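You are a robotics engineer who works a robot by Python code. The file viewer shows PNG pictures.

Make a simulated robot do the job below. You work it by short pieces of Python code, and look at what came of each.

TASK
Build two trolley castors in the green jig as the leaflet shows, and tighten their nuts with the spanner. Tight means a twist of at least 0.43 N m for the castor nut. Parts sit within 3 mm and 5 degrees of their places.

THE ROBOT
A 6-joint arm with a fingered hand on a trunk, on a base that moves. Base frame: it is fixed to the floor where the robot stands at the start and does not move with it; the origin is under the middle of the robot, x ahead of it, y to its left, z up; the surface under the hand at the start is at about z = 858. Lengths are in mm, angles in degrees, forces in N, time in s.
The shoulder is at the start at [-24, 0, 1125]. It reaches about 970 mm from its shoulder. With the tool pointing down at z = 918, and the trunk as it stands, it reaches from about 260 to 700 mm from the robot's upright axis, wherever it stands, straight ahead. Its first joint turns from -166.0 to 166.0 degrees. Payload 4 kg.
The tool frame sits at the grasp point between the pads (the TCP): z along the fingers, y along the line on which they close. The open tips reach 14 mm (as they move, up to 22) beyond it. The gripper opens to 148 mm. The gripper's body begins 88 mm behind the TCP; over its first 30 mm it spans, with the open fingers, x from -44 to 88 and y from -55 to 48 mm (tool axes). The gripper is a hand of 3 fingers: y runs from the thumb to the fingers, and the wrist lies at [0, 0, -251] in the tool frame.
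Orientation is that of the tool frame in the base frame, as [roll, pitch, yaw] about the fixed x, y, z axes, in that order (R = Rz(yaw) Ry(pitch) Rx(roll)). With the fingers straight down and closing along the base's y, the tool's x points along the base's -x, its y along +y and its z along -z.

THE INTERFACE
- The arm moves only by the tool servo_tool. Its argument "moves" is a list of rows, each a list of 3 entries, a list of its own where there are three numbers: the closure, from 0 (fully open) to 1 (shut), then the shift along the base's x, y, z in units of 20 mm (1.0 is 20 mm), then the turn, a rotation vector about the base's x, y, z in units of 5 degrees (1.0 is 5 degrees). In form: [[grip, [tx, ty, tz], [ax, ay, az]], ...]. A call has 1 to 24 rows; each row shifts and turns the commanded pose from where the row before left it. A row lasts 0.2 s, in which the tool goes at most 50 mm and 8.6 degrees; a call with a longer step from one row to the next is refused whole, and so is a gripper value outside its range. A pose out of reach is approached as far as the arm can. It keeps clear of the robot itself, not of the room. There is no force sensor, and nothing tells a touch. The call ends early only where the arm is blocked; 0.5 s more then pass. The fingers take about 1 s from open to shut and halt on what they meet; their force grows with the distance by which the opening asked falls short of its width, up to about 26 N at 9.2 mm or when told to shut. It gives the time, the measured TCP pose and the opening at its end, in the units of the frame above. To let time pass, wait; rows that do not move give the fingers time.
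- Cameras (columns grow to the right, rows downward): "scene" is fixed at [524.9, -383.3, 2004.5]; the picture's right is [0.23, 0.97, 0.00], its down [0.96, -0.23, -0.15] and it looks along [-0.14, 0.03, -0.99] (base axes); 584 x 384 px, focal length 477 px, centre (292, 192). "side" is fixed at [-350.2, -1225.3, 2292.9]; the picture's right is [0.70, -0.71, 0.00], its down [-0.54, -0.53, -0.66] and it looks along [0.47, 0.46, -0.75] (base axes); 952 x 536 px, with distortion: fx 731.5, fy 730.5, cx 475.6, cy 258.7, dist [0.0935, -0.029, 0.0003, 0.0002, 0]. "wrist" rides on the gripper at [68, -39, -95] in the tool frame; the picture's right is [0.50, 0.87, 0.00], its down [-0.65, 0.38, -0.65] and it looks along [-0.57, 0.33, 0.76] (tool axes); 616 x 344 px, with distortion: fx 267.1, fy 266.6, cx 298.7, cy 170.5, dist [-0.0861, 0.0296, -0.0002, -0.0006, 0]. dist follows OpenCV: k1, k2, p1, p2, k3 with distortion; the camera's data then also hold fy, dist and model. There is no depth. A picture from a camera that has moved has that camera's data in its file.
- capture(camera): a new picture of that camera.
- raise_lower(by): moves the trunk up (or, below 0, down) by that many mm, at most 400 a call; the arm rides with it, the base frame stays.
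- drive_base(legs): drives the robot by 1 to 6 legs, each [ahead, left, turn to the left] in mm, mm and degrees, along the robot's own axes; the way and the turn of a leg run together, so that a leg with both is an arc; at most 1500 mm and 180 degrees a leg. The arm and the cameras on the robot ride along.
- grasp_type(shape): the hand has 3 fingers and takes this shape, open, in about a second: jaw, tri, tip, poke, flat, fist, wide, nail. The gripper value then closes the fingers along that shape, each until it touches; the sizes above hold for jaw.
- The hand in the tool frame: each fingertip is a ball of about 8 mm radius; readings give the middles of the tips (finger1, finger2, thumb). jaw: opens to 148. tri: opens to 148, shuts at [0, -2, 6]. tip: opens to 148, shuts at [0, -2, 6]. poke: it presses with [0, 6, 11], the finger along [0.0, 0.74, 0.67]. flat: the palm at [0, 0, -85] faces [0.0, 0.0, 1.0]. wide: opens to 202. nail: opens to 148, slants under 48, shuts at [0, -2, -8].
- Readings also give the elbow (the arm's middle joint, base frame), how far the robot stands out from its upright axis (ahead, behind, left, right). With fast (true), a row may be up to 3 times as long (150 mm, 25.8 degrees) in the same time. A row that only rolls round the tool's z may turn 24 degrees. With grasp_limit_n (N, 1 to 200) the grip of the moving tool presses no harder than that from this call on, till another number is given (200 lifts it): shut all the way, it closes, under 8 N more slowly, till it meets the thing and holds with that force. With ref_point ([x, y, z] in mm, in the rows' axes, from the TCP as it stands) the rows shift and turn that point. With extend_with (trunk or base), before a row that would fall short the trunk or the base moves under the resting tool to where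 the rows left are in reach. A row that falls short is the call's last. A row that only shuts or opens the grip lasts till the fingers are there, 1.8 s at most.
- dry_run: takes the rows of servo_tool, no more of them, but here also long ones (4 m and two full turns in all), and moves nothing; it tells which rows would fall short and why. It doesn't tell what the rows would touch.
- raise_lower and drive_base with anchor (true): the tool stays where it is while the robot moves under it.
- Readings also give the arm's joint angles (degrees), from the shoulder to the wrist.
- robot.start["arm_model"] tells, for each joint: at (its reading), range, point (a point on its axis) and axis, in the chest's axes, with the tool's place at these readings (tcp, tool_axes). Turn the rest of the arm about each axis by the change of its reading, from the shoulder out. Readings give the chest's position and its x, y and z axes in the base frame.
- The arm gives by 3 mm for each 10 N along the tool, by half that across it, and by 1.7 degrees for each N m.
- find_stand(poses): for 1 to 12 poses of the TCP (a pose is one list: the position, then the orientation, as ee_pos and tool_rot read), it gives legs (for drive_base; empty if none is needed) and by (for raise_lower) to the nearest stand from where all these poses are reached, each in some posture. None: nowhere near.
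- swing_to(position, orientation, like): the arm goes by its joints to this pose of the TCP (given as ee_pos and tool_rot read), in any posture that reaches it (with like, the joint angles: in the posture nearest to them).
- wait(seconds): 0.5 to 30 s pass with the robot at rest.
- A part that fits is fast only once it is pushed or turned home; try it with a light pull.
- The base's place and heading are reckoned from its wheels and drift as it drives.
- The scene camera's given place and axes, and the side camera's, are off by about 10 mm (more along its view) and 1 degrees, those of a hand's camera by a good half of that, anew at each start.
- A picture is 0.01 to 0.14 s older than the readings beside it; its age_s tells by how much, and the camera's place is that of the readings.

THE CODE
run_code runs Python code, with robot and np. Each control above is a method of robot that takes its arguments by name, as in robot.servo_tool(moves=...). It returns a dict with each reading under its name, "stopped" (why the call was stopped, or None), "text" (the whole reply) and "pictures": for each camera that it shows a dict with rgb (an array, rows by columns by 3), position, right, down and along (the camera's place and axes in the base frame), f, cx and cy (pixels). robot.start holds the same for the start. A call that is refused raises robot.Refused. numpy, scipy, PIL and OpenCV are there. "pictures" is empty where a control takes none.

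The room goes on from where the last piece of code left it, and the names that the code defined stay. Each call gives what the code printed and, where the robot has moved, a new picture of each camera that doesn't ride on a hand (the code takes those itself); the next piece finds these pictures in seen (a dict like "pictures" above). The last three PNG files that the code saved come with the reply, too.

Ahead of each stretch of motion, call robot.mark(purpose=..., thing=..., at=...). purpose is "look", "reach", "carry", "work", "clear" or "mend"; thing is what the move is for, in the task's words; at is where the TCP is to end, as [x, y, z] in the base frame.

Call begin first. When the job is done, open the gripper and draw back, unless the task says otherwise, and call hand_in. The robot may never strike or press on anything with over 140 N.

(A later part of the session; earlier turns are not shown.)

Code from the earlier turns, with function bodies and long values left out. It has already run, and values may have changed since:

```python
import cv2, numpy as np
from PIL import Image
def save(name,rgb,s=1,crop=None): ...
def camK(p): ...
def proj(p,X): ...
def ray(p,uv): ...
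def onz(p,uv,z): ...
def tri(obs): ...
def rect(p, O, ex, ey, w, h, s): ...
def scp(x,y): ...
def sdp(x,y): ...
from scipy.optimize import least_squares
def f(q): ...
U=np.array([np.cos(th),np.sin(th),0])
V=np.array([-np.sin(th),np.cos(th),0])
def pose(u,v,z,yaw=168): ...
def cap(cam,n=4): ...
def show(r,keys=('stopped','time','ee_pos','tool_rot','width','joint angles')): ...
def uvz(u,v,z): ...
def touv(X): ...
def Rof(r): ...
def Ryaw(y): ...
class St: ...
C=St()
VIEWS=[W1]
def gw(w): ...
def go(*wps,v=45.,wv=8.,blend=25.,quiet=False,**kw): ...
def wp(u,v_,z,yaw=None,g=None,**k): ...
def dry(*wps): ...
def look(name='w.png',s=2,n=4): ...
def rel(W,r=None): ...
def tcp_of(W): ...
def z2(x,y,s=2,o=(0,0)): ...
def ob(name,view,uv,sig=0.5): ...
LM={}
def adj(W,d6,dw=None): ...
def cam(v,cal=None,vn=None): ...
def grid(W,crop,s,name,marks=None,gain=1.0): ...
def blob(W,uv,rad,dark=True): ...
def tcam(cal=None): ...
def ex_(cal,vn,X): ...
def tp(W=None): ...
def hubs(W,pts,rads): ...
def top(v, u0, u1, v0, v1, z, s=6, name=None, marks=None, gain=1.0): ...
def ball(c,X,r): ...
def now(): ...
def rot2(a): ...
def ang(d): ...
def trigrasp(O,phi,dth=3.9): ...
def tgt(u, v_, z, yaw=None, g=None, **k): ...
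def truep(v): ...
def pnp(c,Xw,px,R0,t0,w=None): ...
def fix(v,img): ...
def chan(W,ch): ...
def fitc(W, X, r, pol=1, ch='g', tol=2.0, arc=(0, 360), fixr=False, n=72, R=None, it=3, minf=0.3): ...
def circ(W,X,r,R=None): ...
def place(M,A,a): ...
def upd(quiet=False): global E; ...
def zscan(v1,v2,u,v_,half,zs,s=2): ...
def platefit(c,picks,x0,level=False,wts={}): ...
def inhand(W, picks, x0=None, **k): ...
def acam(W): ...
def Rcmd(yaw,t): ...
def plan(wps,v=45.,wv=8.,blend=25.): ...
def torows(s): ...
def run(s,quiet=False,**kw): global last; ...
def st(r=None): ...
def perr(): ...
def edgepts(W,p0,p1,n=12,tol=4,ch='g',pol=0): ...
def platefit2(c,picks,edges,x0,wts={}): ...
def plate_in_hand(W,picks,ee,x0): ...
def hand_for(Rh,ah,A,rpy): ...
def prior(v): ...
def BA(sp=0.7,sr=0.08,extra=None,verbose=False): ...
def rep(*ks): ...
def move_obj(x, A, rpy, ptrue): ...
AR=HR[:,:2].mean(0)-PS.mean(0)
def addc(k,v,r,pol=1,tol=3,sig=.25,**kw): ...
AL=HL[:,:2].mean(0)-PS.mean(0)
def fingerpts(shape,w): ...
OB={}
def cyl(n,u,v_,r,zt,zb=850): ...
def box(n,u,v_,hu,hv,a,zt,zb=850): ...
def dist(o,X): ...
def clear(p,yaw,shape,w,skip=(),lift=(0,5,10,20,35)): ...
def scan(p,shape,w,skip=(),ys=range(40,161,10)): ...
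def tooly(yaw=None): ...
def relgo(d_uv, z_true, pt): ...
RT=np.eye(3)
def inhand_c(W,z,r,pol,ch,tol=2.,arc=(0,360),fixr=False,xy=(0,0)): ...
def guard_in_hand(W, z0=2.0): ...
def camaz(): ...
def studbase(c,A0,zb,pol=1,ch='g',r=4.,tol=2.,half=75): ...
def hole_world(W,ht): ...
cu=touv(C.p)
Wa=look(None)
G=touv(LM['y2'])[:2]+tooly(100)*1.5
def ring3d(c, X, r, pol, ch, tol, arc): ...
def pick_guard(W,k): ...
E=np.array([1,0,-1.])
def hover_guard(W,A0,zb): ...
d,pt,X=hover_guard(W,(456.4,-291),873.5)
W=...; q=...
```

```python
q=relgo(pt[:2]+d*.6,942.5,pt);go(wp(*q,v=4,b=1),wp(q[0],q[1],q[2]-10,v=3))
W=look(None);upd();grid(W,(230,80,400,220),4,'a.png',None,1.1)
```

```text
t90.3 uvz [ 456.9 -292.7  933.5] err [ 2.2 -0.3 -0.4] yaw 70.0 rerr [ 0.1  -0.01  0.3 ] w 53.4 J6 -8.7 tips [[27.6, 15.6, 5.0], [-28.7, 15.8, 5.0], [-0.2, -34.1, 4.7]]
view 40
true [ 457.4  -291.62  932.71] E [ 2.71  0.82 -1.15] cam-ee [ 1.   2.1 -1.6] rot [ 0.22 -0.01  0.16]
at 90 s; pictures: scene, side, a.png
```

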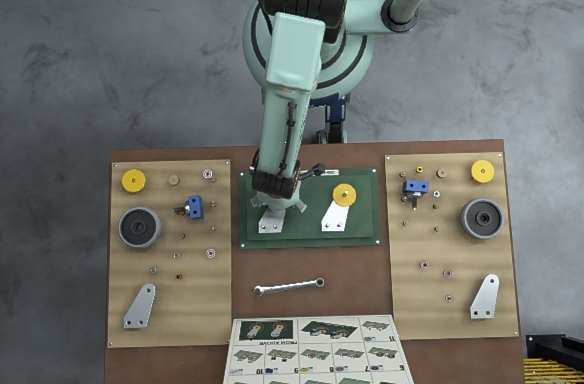

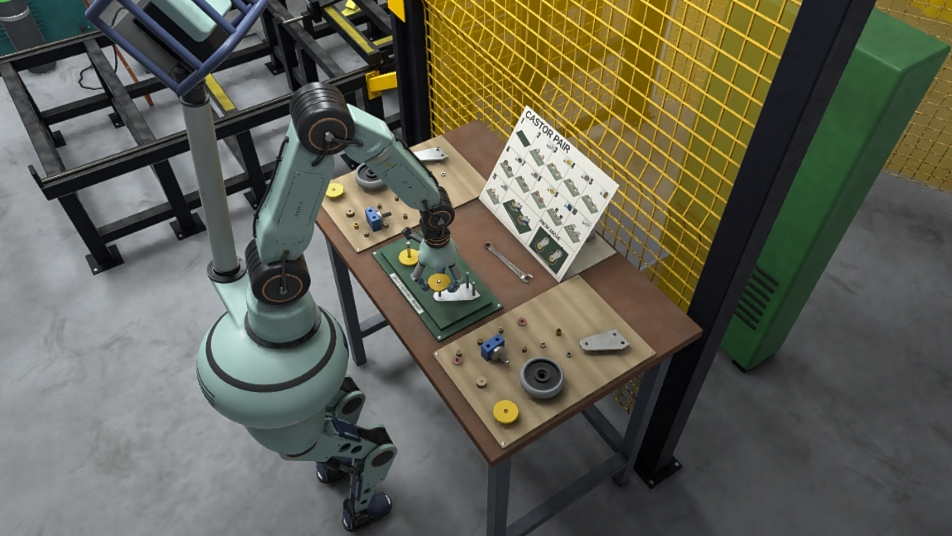

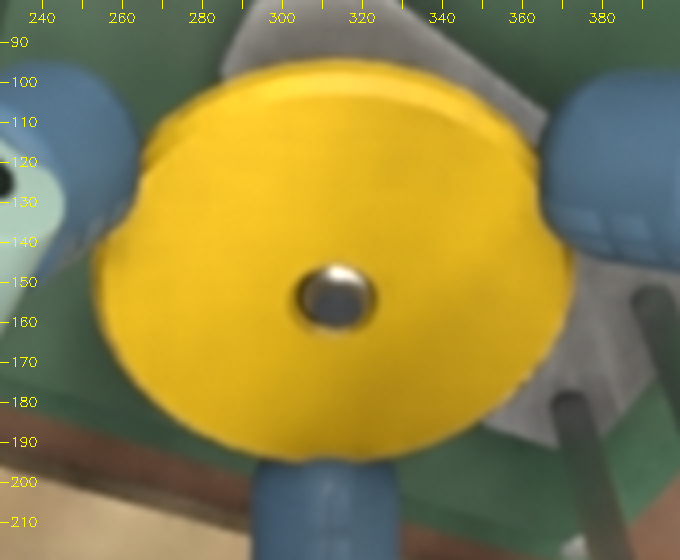

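```python
cu=touv(C.p);go(wp(cu[0],cu[1],885.5-E[2],v=11),quiet=True)
robot.mark(purpose='clear',thing='yellow guard (right, lower)',at=list(uvz(*AR,965)))
go(dict(g=gw(74)),quiet=True)
for k in('y2','y3'):OB.pop(k)
cyl('y2p',407,-550,9,873.5);cyl('y3p',407,98,9,873.5);cyl('y2pin',407,-550,3,878);cyl('y3pin',407,98,3,878)
cyl('gR',*AR,28,878.3);cyl('gL',*AL,28,878.3)
scan((585,-462,859),'nail',36,('bR1',));scan((625,43,859),'nail',36,('bL1',));scan((393,-470,859),'nail',32,('bR2',));scan((*AR,879),'nail',36,('Ra','gR'))
go(wp(cu[0],cu[1],965,v=28,b=18),tgt(520,-400,972,70))
robot.mark(purpose='reach',thing='bearing (right, lower)',at=list(uvz(585,-462,859)))
last=robot.grasp_type(shape='nail');C.g=0.
```

```text
(585, -462, 859) [(40, 14.2, 'peg7'), (50, 6.3, 'peg7'), (60, -0.6, 'peg7'), (70, -5.6, 'pin7'), (80, -2.2, 'pin7'), (90, 4.3, 'peg7'), (100, 12.0, 'peg7'), (110, 18.5, 'blR'), (120, 17.0, 'pin9'), (130, 11.9, 'pin9'), (140, 12.0, 'pin9'), (150, 17.1, 'pin9'), (160, 14.2, 'peg7')]
(625, 43, 859) [(40, 21.7, 'bL2'), (50, 15.2, 'bL2'), (60, 8.6, 'bL2'), (70, 3.0, 'bL2'), (80, 0.1, 'bL2'), (90, -0.3, 'bL2'), (100, 1.6, 'bL2'), (110, 6.2, 'bL2'), (120, 12.5, 'bL2'), (130, 19.1, 'bL2'), (140, 25.2, 'bL2'), (150, 27.6, 'bL2'), (160, 21.7, 'bL2')]
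(393, -470, 859) [(40, -4.8, 'peg5'), (50, -8.4, 'peg5'), (60, -11.6, 'peg5'), (70, -13.1, 'peg5'), (80, -11.1, 'peg5'), (90, -7.8, 'peg5'), (100, -5.5, 'blR'), (110, -11.6, 'blR'), (120, -13.1, 'blR'), (130, -6.9, 'blR'), (140, 2.3, 'peg5'), (150, -1.2, 'peg5'), (160, -4.8, 'peg5')]
(np.float64(456.86207696279916), np.float64(-290.8370680830448), 879) [(40, 27.1, 'Rl'), (50, 37.0, 'Rl'), (60, 45.4, 'Rl'), (70, 36.1, 'Rs'), (80, 24.3, 'Rs'), (90, 13.2, 'Rs'), (100, 4.5, 'Rs'), (110, 2.8, 'Rs'), (120, -5.2, 'Rl'), (130, -6.4, 'Rl'), (140, 4.1, 'Rl'), (150, 15.8, 'Rl'), (160, 27.1, 'Rl')]
t94.8 uvz [ 517.2 -401.3  972.1] err [-0.1 -0.5 -1.1] yaw 70.0 rerr [0.21 0.07 0.1 ] w 74.2 J6 -21.5 tips [[38.7, 22.2, 4.3], [-39.4, 21.8, 5.4], [-0.1, -45.0, 4.6]]
at 96 s; pictures: scene, side
```

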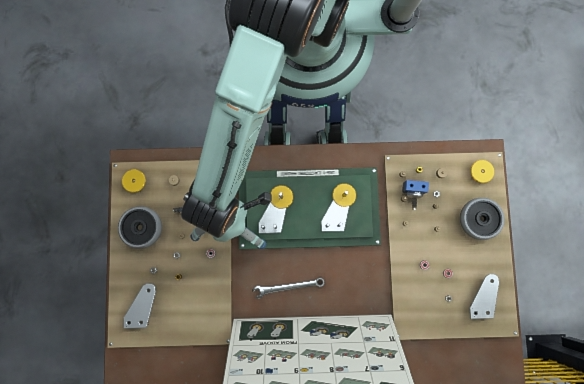

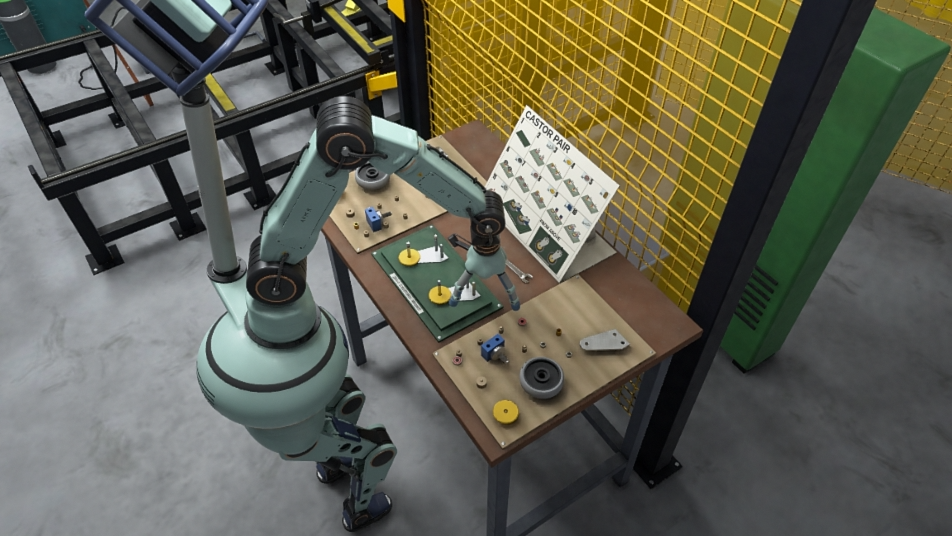

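```python
E=np.array([1.5,0.5,-1.2])
go(tgt(585,-462,935,40,gw(34),v=30,b=20),tgt(585,-462,882,v=20))
W=look(None);upd()
def fit_bearing(W,uv,z=865.3):
    c,p_,R_=acam(W);X=uvz(uv[0],uv[1],z)
    # red seal: centroid of the red ring, then its two edges
    g=chan(W,(1,-1.5,0.5));pc=proj(c,X);yy,xx=np.mgrid[:g.shape[0],:g.shape[1]]
    rr=np.linalg.norm(proj(c,X+16*U)-pc)+np.linalg.norm(proj(c,X+16*V)-pc)
    m=(np.hypot(xx-pc[0],yy-pc[1])<rr*.6)&(g>45);q=onz(c,np.c_[xx[m],yy[m]],z)
    s=least_squares(lambda x:np.linalg.norm(q[:,:2]-x[:2],axis=1)-x[2],[*X[:2],8.],loss='soft_l1');X[:2]=s.x[:2]
    o=fitc(c,X,9.3,-1,(1,-1.5,.5),1.5);i=fitc(c,X,6.5,1,(1,-1.5,.5),1.5)
    print('seal',touv(X).round(2),round(s.x[2],2),'outer',touv(o[0]).round(2),np.round(o[1:],2),'inner',touv(i[0]).round(2),np.round(i[1:],2))
    return c,touv(p_),(o[0]+i[0])/2
c,pt,X=fit_bearing(W,(585,-462))
grid(W,(230,80,400,230),6,'a.png',[circ(c,X,11)[::2],circ(c,X,4.2)[::4]],1.1)
```

```text
t97.7 uvz [ 584.9 -462.5  884. ] err [1.4 0.  0.8] yaw 40.0 rerr [-0.16  0.12 -0.  ] w 48.4 J6 6.3 tips [[24.6, 13.2, -7.7], [-23.3, 13.7, -7.9], [0.3, -33.1, -5.0]]
view 41
true [ 584.67 -462.62  883.95] E [ 1.17 -0.12  0.75] cam-ee [-0.5 -0.3 -0.1] rot [-0.14  0.08 -0.02]
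seal [ 584.64 -462.65  865.3 ] 7.65 outer [ 584.67 -462.65  865.3 ] [9.0e+00 5.0e-02 7.2e+01] inner [ 584.7  -462.71  865.3 ] [6.02e+00 7.00e-02 7.20e+01]
at 98 s; pictures: scene, side, a.png
```

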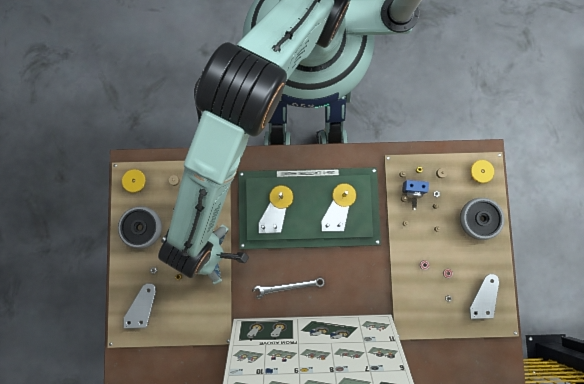

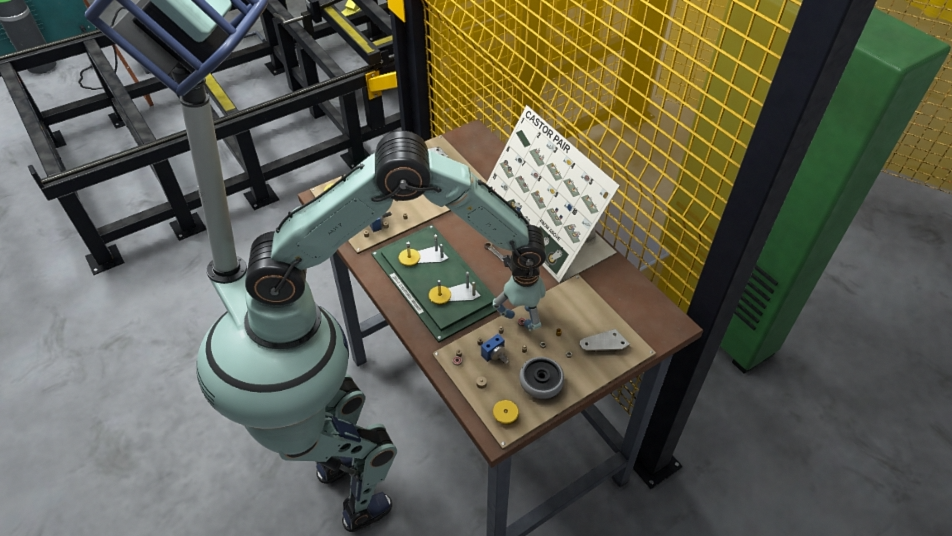

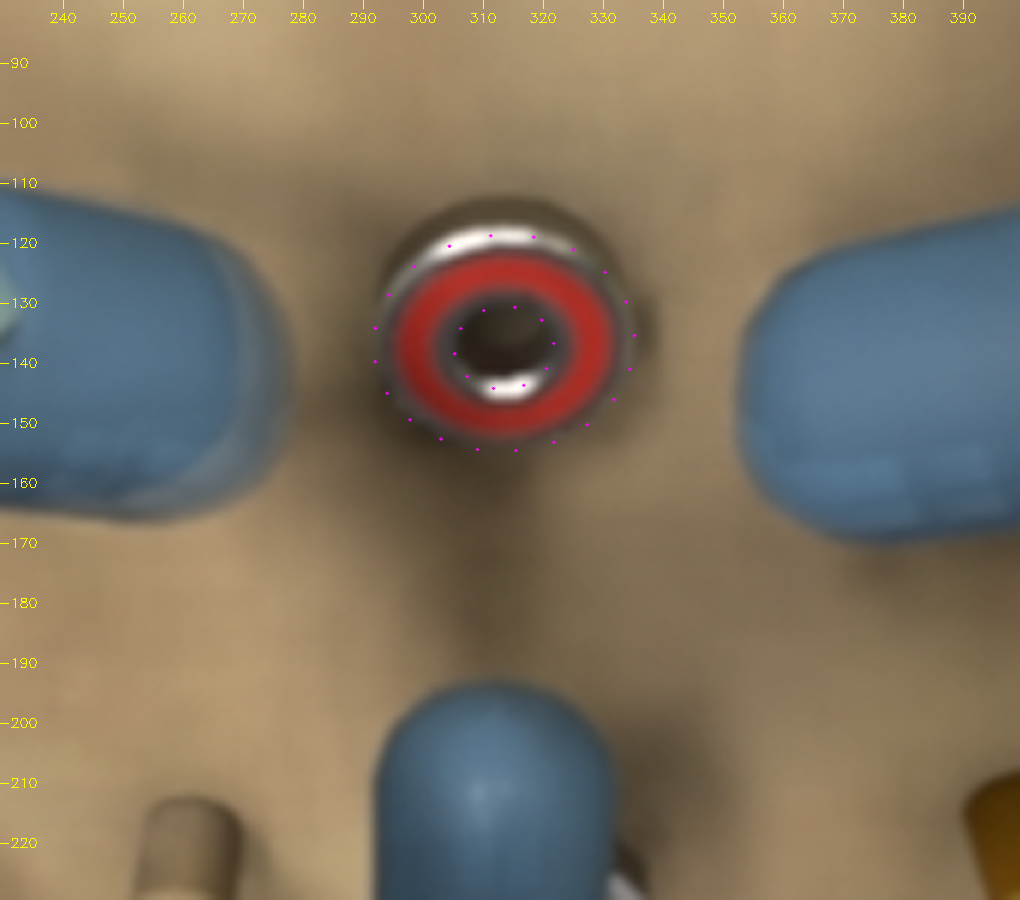

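```python
cu=touv(C.p)
go(wp(cu[0],cu[1],866,v=10,b=1),wp(cu[0],cu[1],858.0,v=4));upd();Wa=look(None)
go(dict(g=1.0),grasp_limit_n=5);upd();Wb=look(None)
robot.mark(purpose='carry',thing='bearing (right, lower)',at=list(uvz(*AR,880)))
go(wp(cu[0],cu[1],878,v=7));Wc=look(None)
Image.fromarray(np.hstack([grid(W,(250,105,380,225),5,None,None,1.2) for W in(Wa,Wb,Wc)])).save('a.png')
```

```text
t99.1 uvz [ 585.  -463.3  858.2] err [ 1.5 -0.8  0.2] yaw 40.0 rerr [-0.22  0.05  0.  ] w 33.2 J6 6.1 tips [[21.5, 12.7, -7.2], [-22.1, 11.5, -8.1], [-0.1, -25.0, -8.1]]
true [ 584.83 -462.37  857.06] E [ 1.33  0.13 -0.94] cam-ee [-0.4  1.8 -2.3] rot [-0.    0.07 -0.06]
view 42
t99.8 uvz [ 584.7 -463.   858.2] err [ 1.2 -0.5  0.2] yaw 40.0 rerr [-0.22  0.05  0.  ] w 20.5 J6 6.1 tips [[14.8, 8.8, -7.7], [-16.0, 9.2, -8.5], [0.9, -16.7, -8.0]]
true [ 584.61 -462.1   857.01] E [ 1.11  0.4  -0.99] cam-ee [-0.3  1.8 -2.4] rot [ 0.    0.09 -0.05]
view 43
t100.9 uvz [ 584.7 -461.4  877.4] err [ 1.2  1.1 -0.6] yaw 40.0 rerr [-0.22  0.05  0.  ] w 12.1 J6 6.3 tips [[10.5, 5.9, -8.6], [-10.3, 6.0, -8.6], [-0.2, -13.6, -9.7]]
view 44
at 101 s; pictures: scene, side, a.png
```

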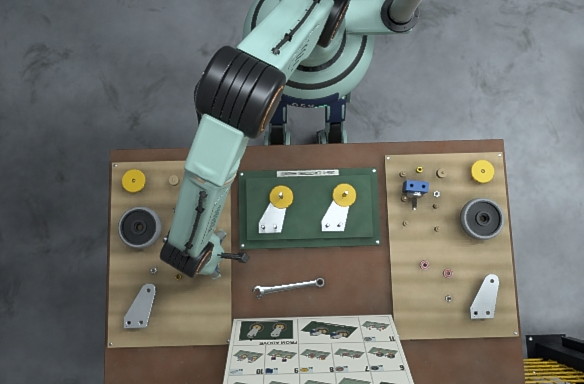

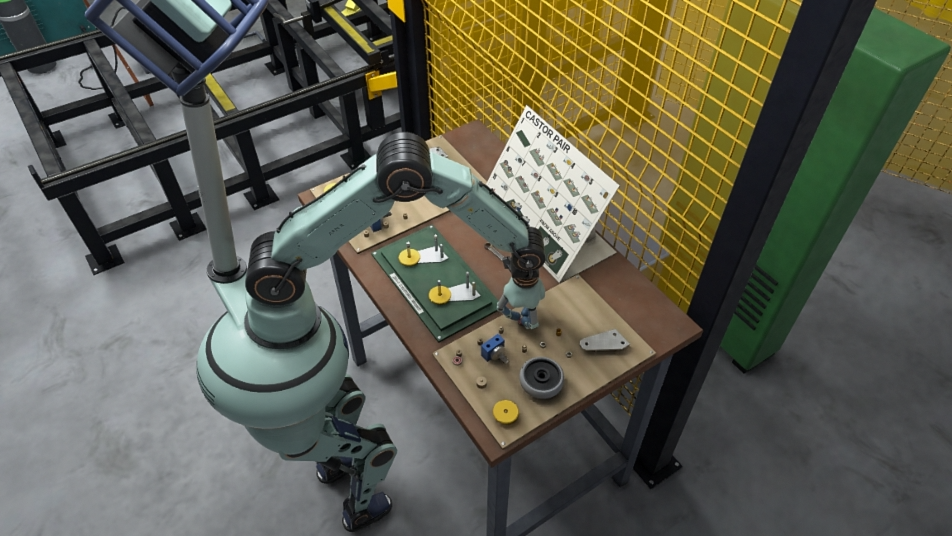

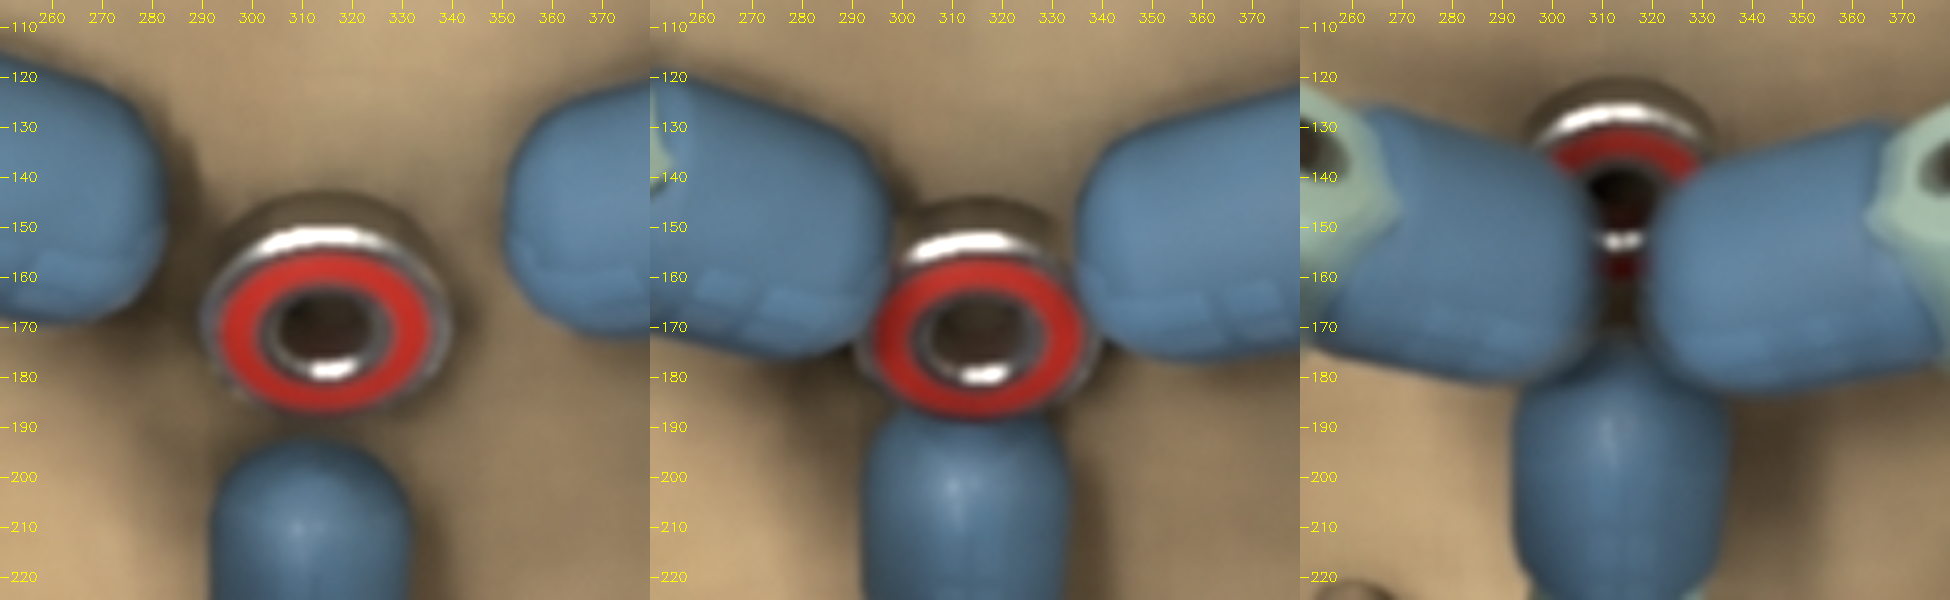

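```python
RED=(1,-1.5,.5)
def seal_tool(W,z0=-6,xy=(0,0),ro=9.0,ri=6.02):
    ct=tcam();ct['rgb']=W['rgb'];Cc=camK(ct)[3];X=np.array([*xy,z0],float)
    for i in range(3):
        o=fitc(ct,X,ro,-1,RED,2 if i==0 else 1.2,R=RT);n=fitc(ct,o[0],ri,1,RED,1.2,R=RT);k=(ro+ri)/(o[1]+n[1]);X=Cc+((o[0]+n[0])/2-Cc)*k
    return X,round(o[2],2),round(n[2],2)
print(seal_tool(VIEWS[41],18.6),seal_tool(VIEWS[42]),seal_tool(VIEWS[43]))
```

```text
(array([-0.06629716,  0.10091594, 18.80980398]), 0.06, 0.07) (array([-0.1158797 , -0.28691047, -7.5155378 ]), 0.04, 0.05) (array([-0.63308626,  0.30167345, -7.51456121]), 0.07, 0.05)
at 101 s; pictures: none, as the robot has not moved
```

```python
robot.mark(purpose='mend',thing='bearing (right, lower): grip again, deeper',at=list(uvz(585,-462,856)))
go(wp(cu[0],cu[1],874,g=gw(32)),dict(g=gw(32)),quiet=True)
go(wp(cu[0],cu[1],862,v=8,b=1),wp(cu[0],cu[1],854.0,v=4));Wa=look(None);print(seal_tool(Wa,-8))
go(dict(g=1.0),grasp_limit_n=5);last=robot.wait(seconds=.5);st();Wb=look(None);print(seal_tool(Wb,-8))
Image.fromarray(np.hstack([grid(W,(250,105,380,225),5,None,None,1.2) for W in(Wa,Wb)])).save('a.png')
```

```text
t102.8 uvz [ 584.8 -461.9  857.7] err [1.3 0.6 3.7] yaw 40.0 rerr [-0.14 -0.02  0.  ] w 30.7 J6 6.0 tips [[20.6, 12.2, -7.8], [-21.1, 12.2, -7.3], [-0.2, -24.2, -7.8]]
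view 45
(array([-0.56015331, -0.99426631, -7.5709066 ]), 0.05, 0.05)
t103.5 uvz [ 584.4 -462.   857.5] err [0.9 0.5 3.5] yaw 40.0 rerr [-0.14 -0.02  0.  ] w 21.1 J6 6.0 tips [[15.7, 9.0, -9.4], [-15.4, 8.5, -7.9], [0.2, -16.8, -8.0]]
t104.0 uvz [ 585.5 -463.1  856.8] err [ 2.  -0.6  2.8] yaw 40.0 rerr [-0.14 -0.02  0.  ] w 20.4 J6 6.0 tips [[15.1, 7.9, -10.0], [-14.7, 8.1, -8.5], [1.0, -15.7, -8.9]]
view 46
(array([-0.41195933,  0.61771718, -8.78761409]), 0.1, 0.07)
at 104 s; pictures: scene, side, a.png
```

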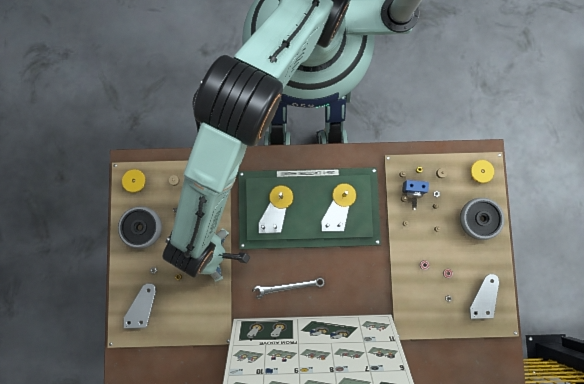

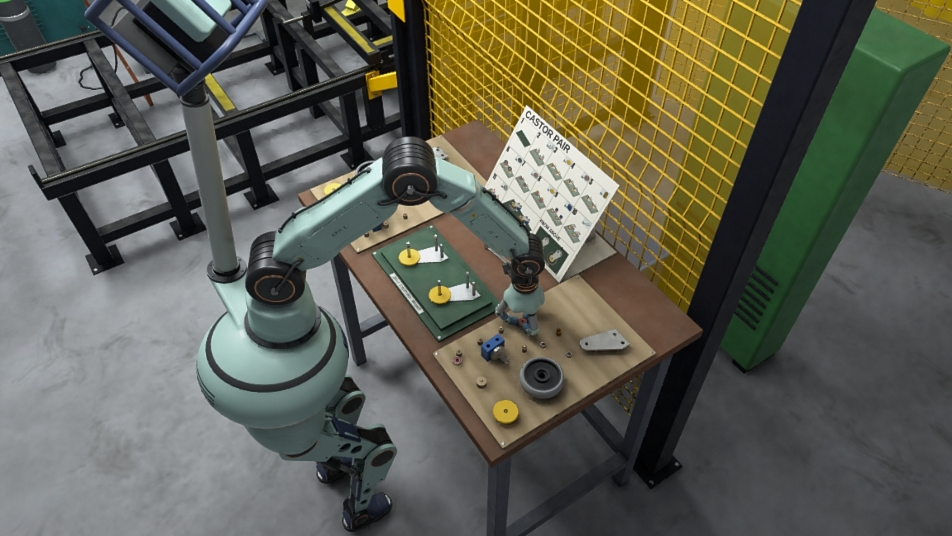

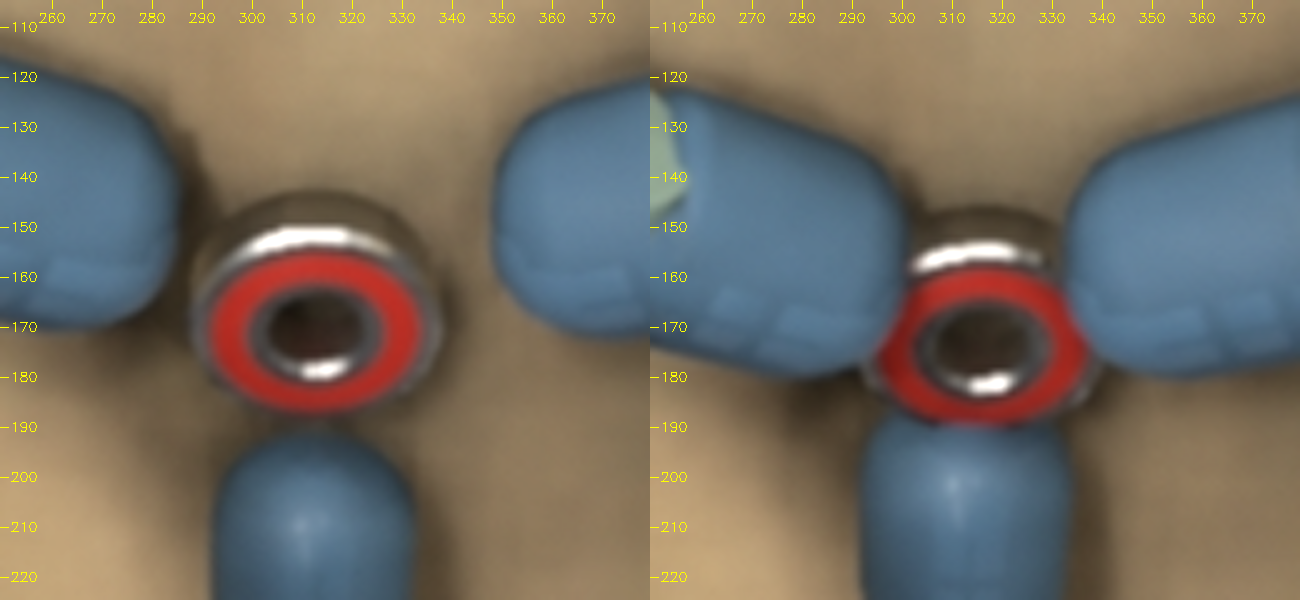

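```python
go(wp(cu[0],cu[1],870,v=8));Wa=look(None);print(seal_tool(Wa,-8))
last=robot.wait(seconds=.5);st();Wb=look(None);print(seal_tool(Wb,-8))
Image.fromarray(np.hstack([grid(W,(250,105,380,225),5,None,None,1.2) for W in(Wa,Wb)])).save('a.png')
```

```text
t104.9 uvz [ 584.8 -464.2  870.6] err [ 1.3 -1.7  0.6] yaw 40.0 rerr [-0.16  0.12 -0.  ] w 17.9 J6 6.1 tips [[14.1, 6.9, -9.3], [-13.3, 7.6, -9.2], [0.4, -16.5, -8.6]]
view 47
(array([-0.54363225,  0.11909073, -3.37511355]), 0.12, 0.06)
t105.4 uvz [ 584.9 -464.2  870.5] err [ 1.4 -1.7  0.5] yaw 40.0 rerr [-0.16  0.12 -0.  ] w 17.9 J6 6.1 tips [[14.1, 6.9, -9.3], [-13.3, 7.6, -9.2], [0.4, -16.5, -8.6]]
view 48
(array([-0.75306023,  0.0788588 , -3.21854047]), 0.11, 0.08)
at 105 s; pictures: scene, side, a.png
```

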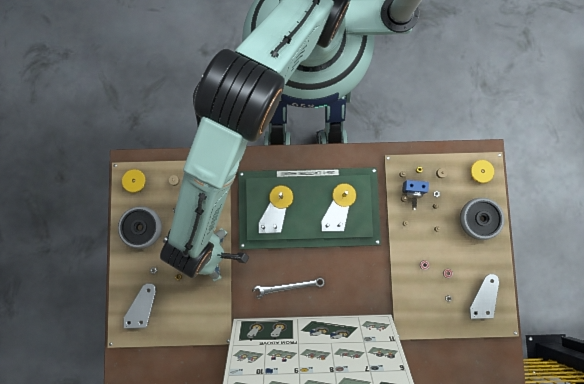

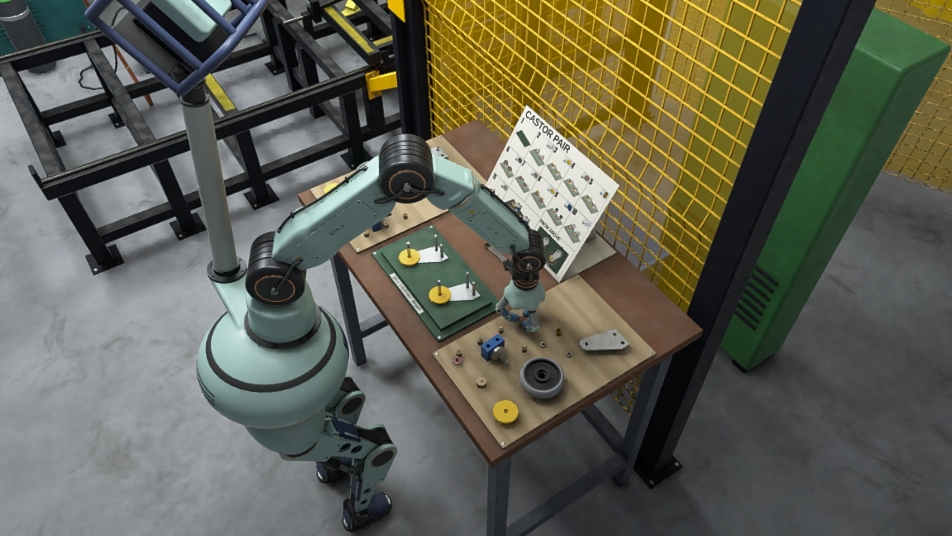

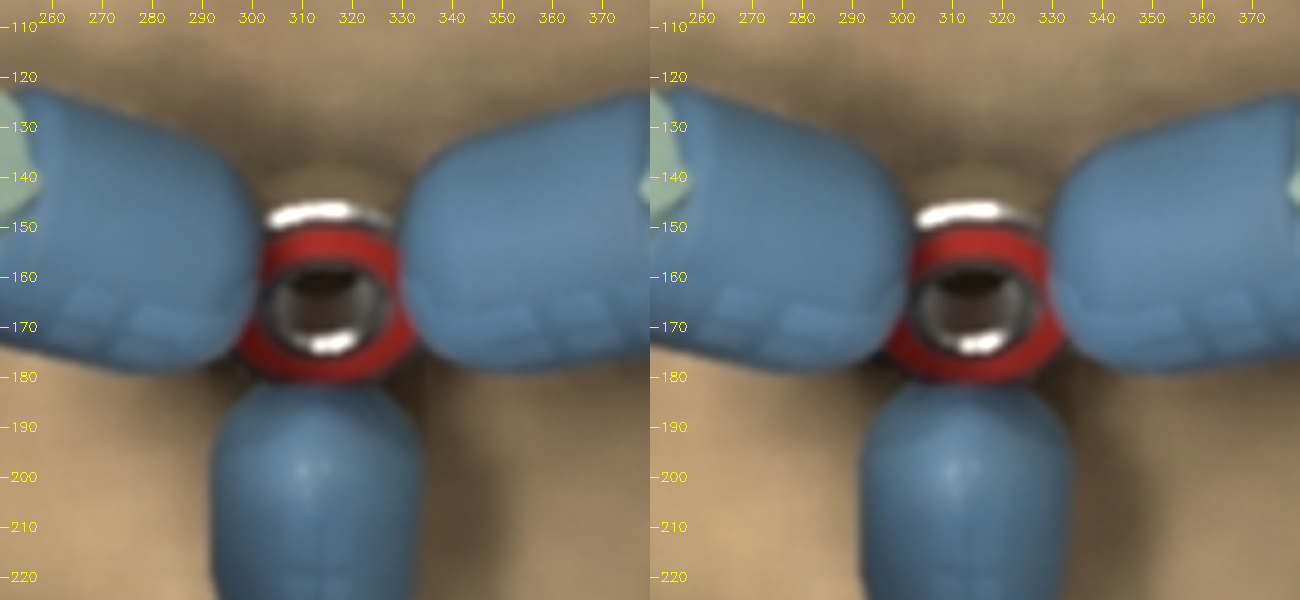

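```python
robot.mark(purpose='carry',thing='bearing (right, lower)',at=list(uvz(*AR,884)))
E=np.array([1.8,1.,-1.])
go(wp(cu[0],cu[1],925,v=15,b=25),tgt(500,-385,965,48,v=25,b=40),tgt(457,-291,966,55,v=22,b=8),tgt(457,-291,956,v=8))
W=look(None);upd();print(seal_tool(W,-3.3))
grid(W,(255,45,375,195),7,'a.png',None,1.2)
```

```text
t108.6 uvz [ 455.9 -294.6  957.5] err [ 0.7 -2.6  0.5] yaw 55.0 rerr [ 0.13  0.05 -0.1 ] w 17.0 J6 6.6 tips [[14.1, 6.9, -9.3], [-14.2, 7.4, -8.1], [0.4, -16.5, -8.6]]
view 49
true [ 456.56 -293.82  956.79] E [ 1.36 -1.82 -0.21] cam-ee [ 1.4  1.6 -1.4] rot [ 0.23  0.07 -0.19]
(array([-1.83470961,  0.81255786, -1.33255188]), 0.18, 0.11)
at 109 s; pictures: scene, side, a.png
```

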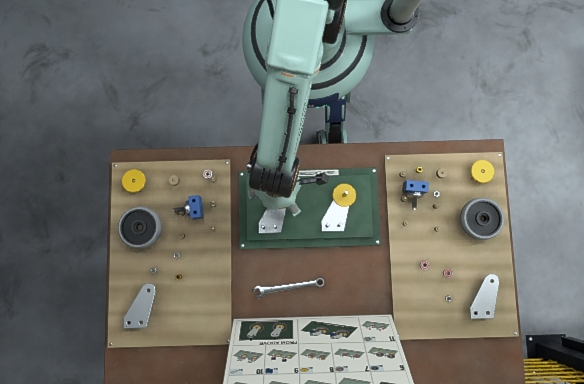

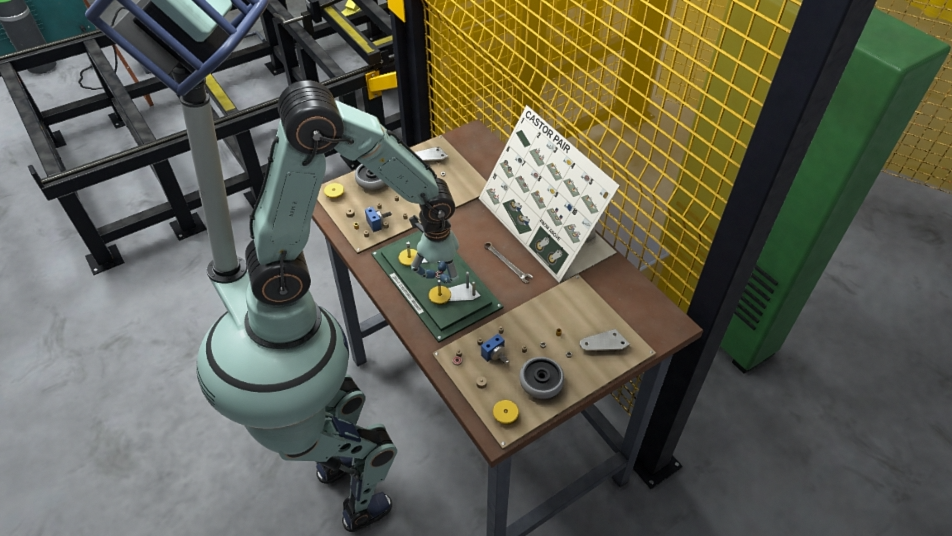

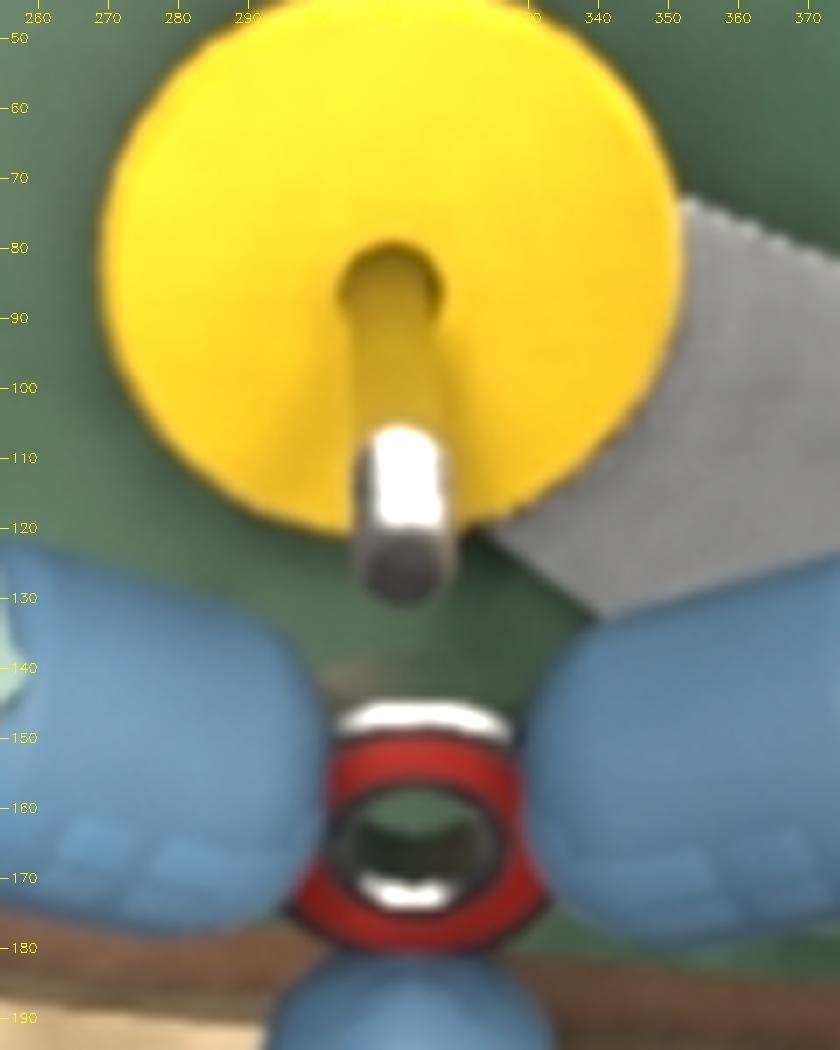

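```python
VIS=((-62,2),(72,128),(172,228))
def seal_tool(W,z0=-3,xy=(0,0),ro=9.0,ri=6.02):
    ct=tcam();ct['rgb']=W['rgb'];Cc=camK(ct)[3];X=np.array([*xy,z0],float)
    for i in range(3):
        n=fitc(ct,X,ri,1,RED,1.8 if i==0 else 1.,R=RT);o=fitc(ct,n[0],ro,-1,RED,1.,arc=VIS,R=RT,n=120);k=(ro+ri)/(o[1]+n[1]);X=Cc+((o[0]+n[0])/2-Cc)*k
    return X,round(o[2],2),round(n[2],2)
def guard_rim(W,A0,z=877.0):
    c,p_,R_=acam(W);az=camaz()
    # whole rim: far half at the top of the rim, near half 3 mm lower
    f=fitc(c,uvz(*A0,z),27.62,-1,'y',4,((az+95,az+160),(az+200,az+265)),fixr=True,n=120)
    n=fitc(c,uvz(*A0,z-3.4),27.62,-1,'y',4,((az-85,az+85),),fixr=True,n=120)
    return touv(f[0])[:2],touv(n[0])[:2]
def studtop(W,A0,zt=930.8,pol=1):
    c,p_,R_=acam(W);s=fitc(c,uvz(*A0,zt),3.15,pol,'g',1.2,fixr=True);return touv(s[0])[:2],s[2]
for v in(46,47,48,49):print(v,seal_tool(VIEWS[v],-3 if v>46 else -8.5))
c,p_,R_=acam(W);st_=touv(onz(c,(312.2,125.6),930.8))[:2];print(st_,studtop(W,st_),guard_rim(W,(457,-291)),touv(p_))
```

```text
46 (array([-0.28380894,  0.5293038 , -8.94859708]), 0.09, 0.07)
47 (array([-0.47831444,  0.08549865, -3.43113327]), 0.1, 0.06)
48 (array([-0.57505688, -0.04006854, -3.45548608]), 0.08, 0.08)
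49 (array([-1.49180603,  0.68915949, -1.7633341 ]), 0.14, 0.11)
[ 455.69114883 -291.25379574] (array([ 455.49794868, -291.31331008]), 0.2948643267001234) (array([ 455.85040506, -292.56425261]), array([ 456.11065114, -291.90921466])) [ 456.55692186 -293.82453068  956.78965439]
at 109 s; pictures: none, as the robot has not moved
```

```python
def along_to(X,z):
    Cc=camK(tcam())[3];return Cc+(X-Cc)*(z-Cc[2])/(X[2]-Cc[2])
Xb=along_to(seal_tool(W,-3)[0],-3.1);hw,pt=hole_world(W,Xb+[0,0,7]);S_=np.array([455.8,-291.8]);d=S_-hw[:2];print(Xb,d)
f,n=guard_rim(W,(457,-291));OFFR=S_-(f+n)/2
q=relgo(pt[:2]+d*.75,940,pt);go(wp(*q,v=6))
W=look(None);upd();f,n=guard_rim(W,(457,-291));Xb=along_to(seal_tool(W,-3)[0],-3.1);hw,pt=hole_world(W,Xb+[0,0,7]);d=(f+n)/2+OFFR-hw[:2];print(f,n,Xb,d)
grid(W,(255,45,375,195),5,'a.png',None,1.2)
```

```text
[-0.56422991  0.04000049 -3.1       ] [-0.56460994  2.54243863]
t109.6 uvz [ 456.3 -293.1  939.8] err [ 1.5 -3.  -0.4] yaw 55.0 rerr [ 0.22  0.01 -0.1 ] w 17.0 J6 6.7 tips [[14.1, 6.9, -9.3], [-14.2, 7.4, -8.1], [0.4, -16.5, -8.6]]
view 50
true [ 456.52 -292.13  939.81] E [ 1.74 -2.04 -0.4 ] cam-ee [0.5 2.  0. ] rot [ 0.12  0.04 -0.26]
[ 456.76346373 -293.867432  ] [ 456.93700228 -293.04762071] [-0.64188744 -0.040777   -3.1       ] [ 0.45069552 -0.32210155]
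at 110 s; pictures: scene, side, a.png
```

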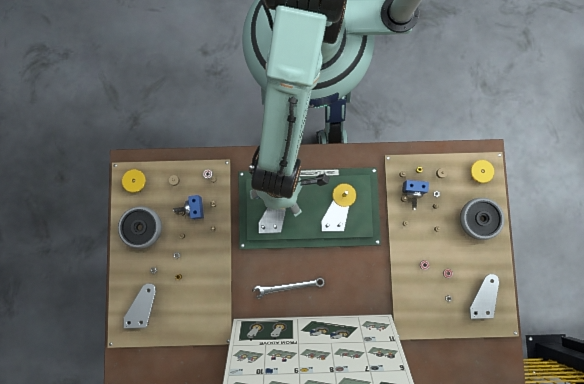

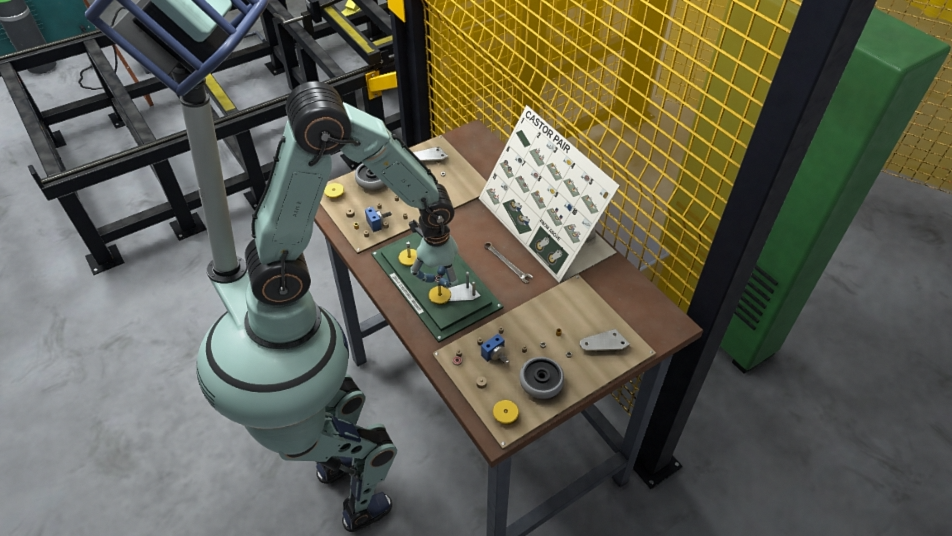

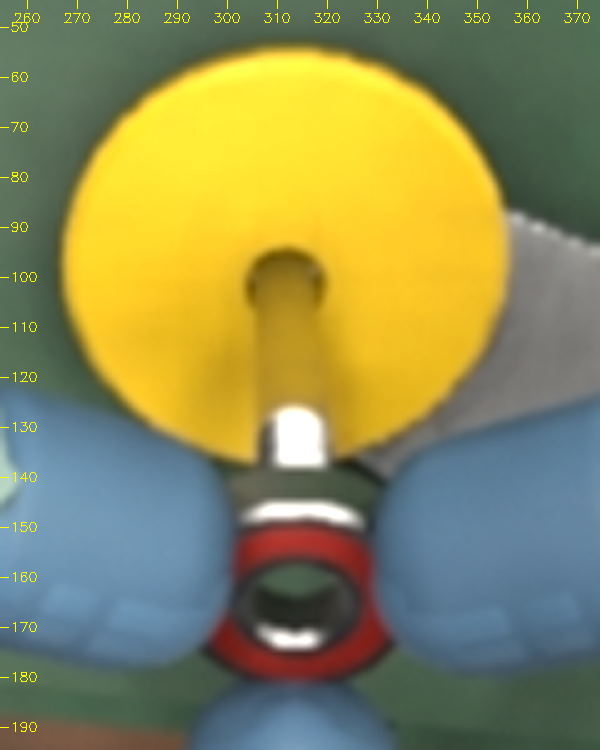

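```python
cu=touv(C.p);go(wp(cu[0]+.25,cu[1]-.1,cu[2]-15,v=3))
W=look(None);upd();print(seal_tool(W,-3));grid(W,(255,85,375,195),5,'a.png',None,1.2)
```

```text
t111.1 uvz [ 456.6 -289.9  923.3] err [ 1.6  0.3 -1.9] yaw 55.0 rerr [ 0.22  0.01 -0.1 ] w 17.0 J6 6.7 tips [[14.1, 6.9, -9.3], [-13.4, 8.2, -9.5], [0.4, -16.5, -8.6]]
view 51
true [ 456.23 -289.67  923.51] E [ 1.21  0.52 -1.7 ] cam-ee [-0.7  0.4  0.4] rot [ 0.2   0.12 -0.23]
(array([ 0.24524597, -0.61672768, -4.59027867]), 0.11, 0.13)
at 111 s; pictures: scene, side, a.png
```

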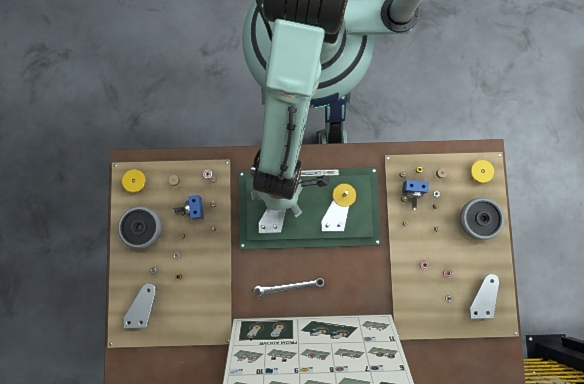

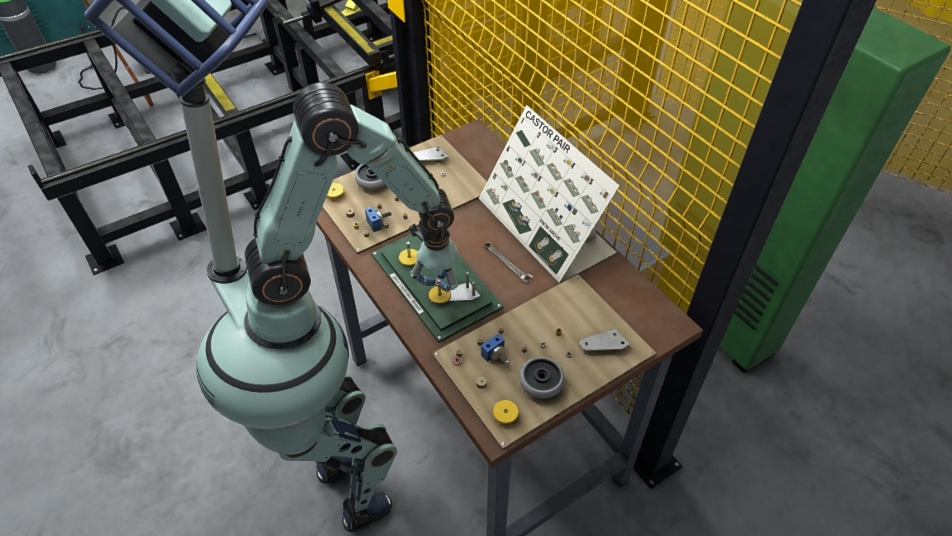

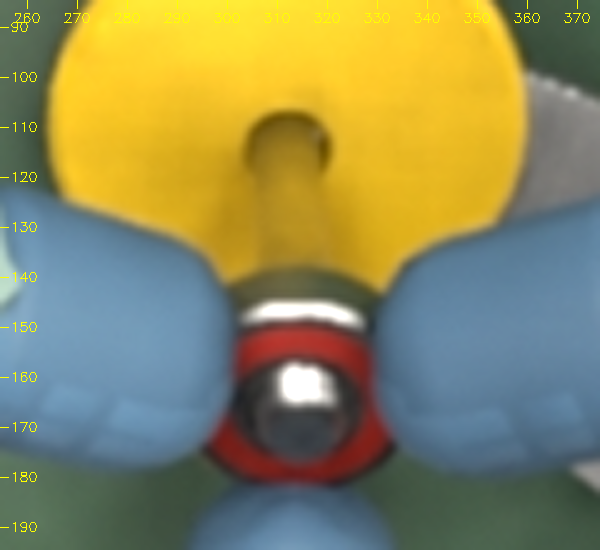

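```python
cu=touv(C.p);go(wp(cu[0],cu[1],882.8-E[2]-.5,v=10),quiet=True)
robot.mark(purpose='clear',thing='bearing (right, lower)',at=list(uvz(*AR,950)))
go(dict(g=gw(33)),quiet=True);Wa=look(None)
OB.pop('bR1');cyl('sR',*AR,11,885.5)
robot.mark(purpose='reach',thing='bearing (left, lower)',at=list(uvz(625,43,858)))
E=np.array([1.2,0.3,-.8])
go(wp(cu[0],cu[1],955,v=25,b=14),tgt(560,-150,962,48,b=60),tgt(625,43,945,40,b=35),tgt(625,43,880,v=20))
W=look(None);upd();c,pt,X=fit_bearing(W,(625,43))
Image.fromarray(np.hstack([grid(Wa,(240,90,390,220),4,None),grid(W,(240,90,390,220),4,None,[circ(c,X,11)[::2]])])).save('a.png')
```

```text
view 52
t117.0 uvz [622.5  39.5 882. ] err [-1.3 -3.2  1.2] yaw 40.0 rerr [0.19 0.24 0.  ] w 32.3 J6 68.0 tips [[20.3, 12.6, -7.9], [-20.6, 12.5, -8.3], [0.8, -25.2, -8.2]]
view 53
true [622.61  40.87 881.71] E [-1.19 -1.83  0.91] cam-ee [ 0.2  2.7 -0.6] rot [0.17 0.22 0.03]
seal [625.27  44.03 865.3 ] 7.66 outer [625.27  44.05 865.3 ] [8.97e+00 4.00e-02 7.20e+01] inner [625.21  44.03 865.3 ] [6.05e+00 7.00e-02 7.20e+01]
at 117 s; pictures: scene, side, a.png
```

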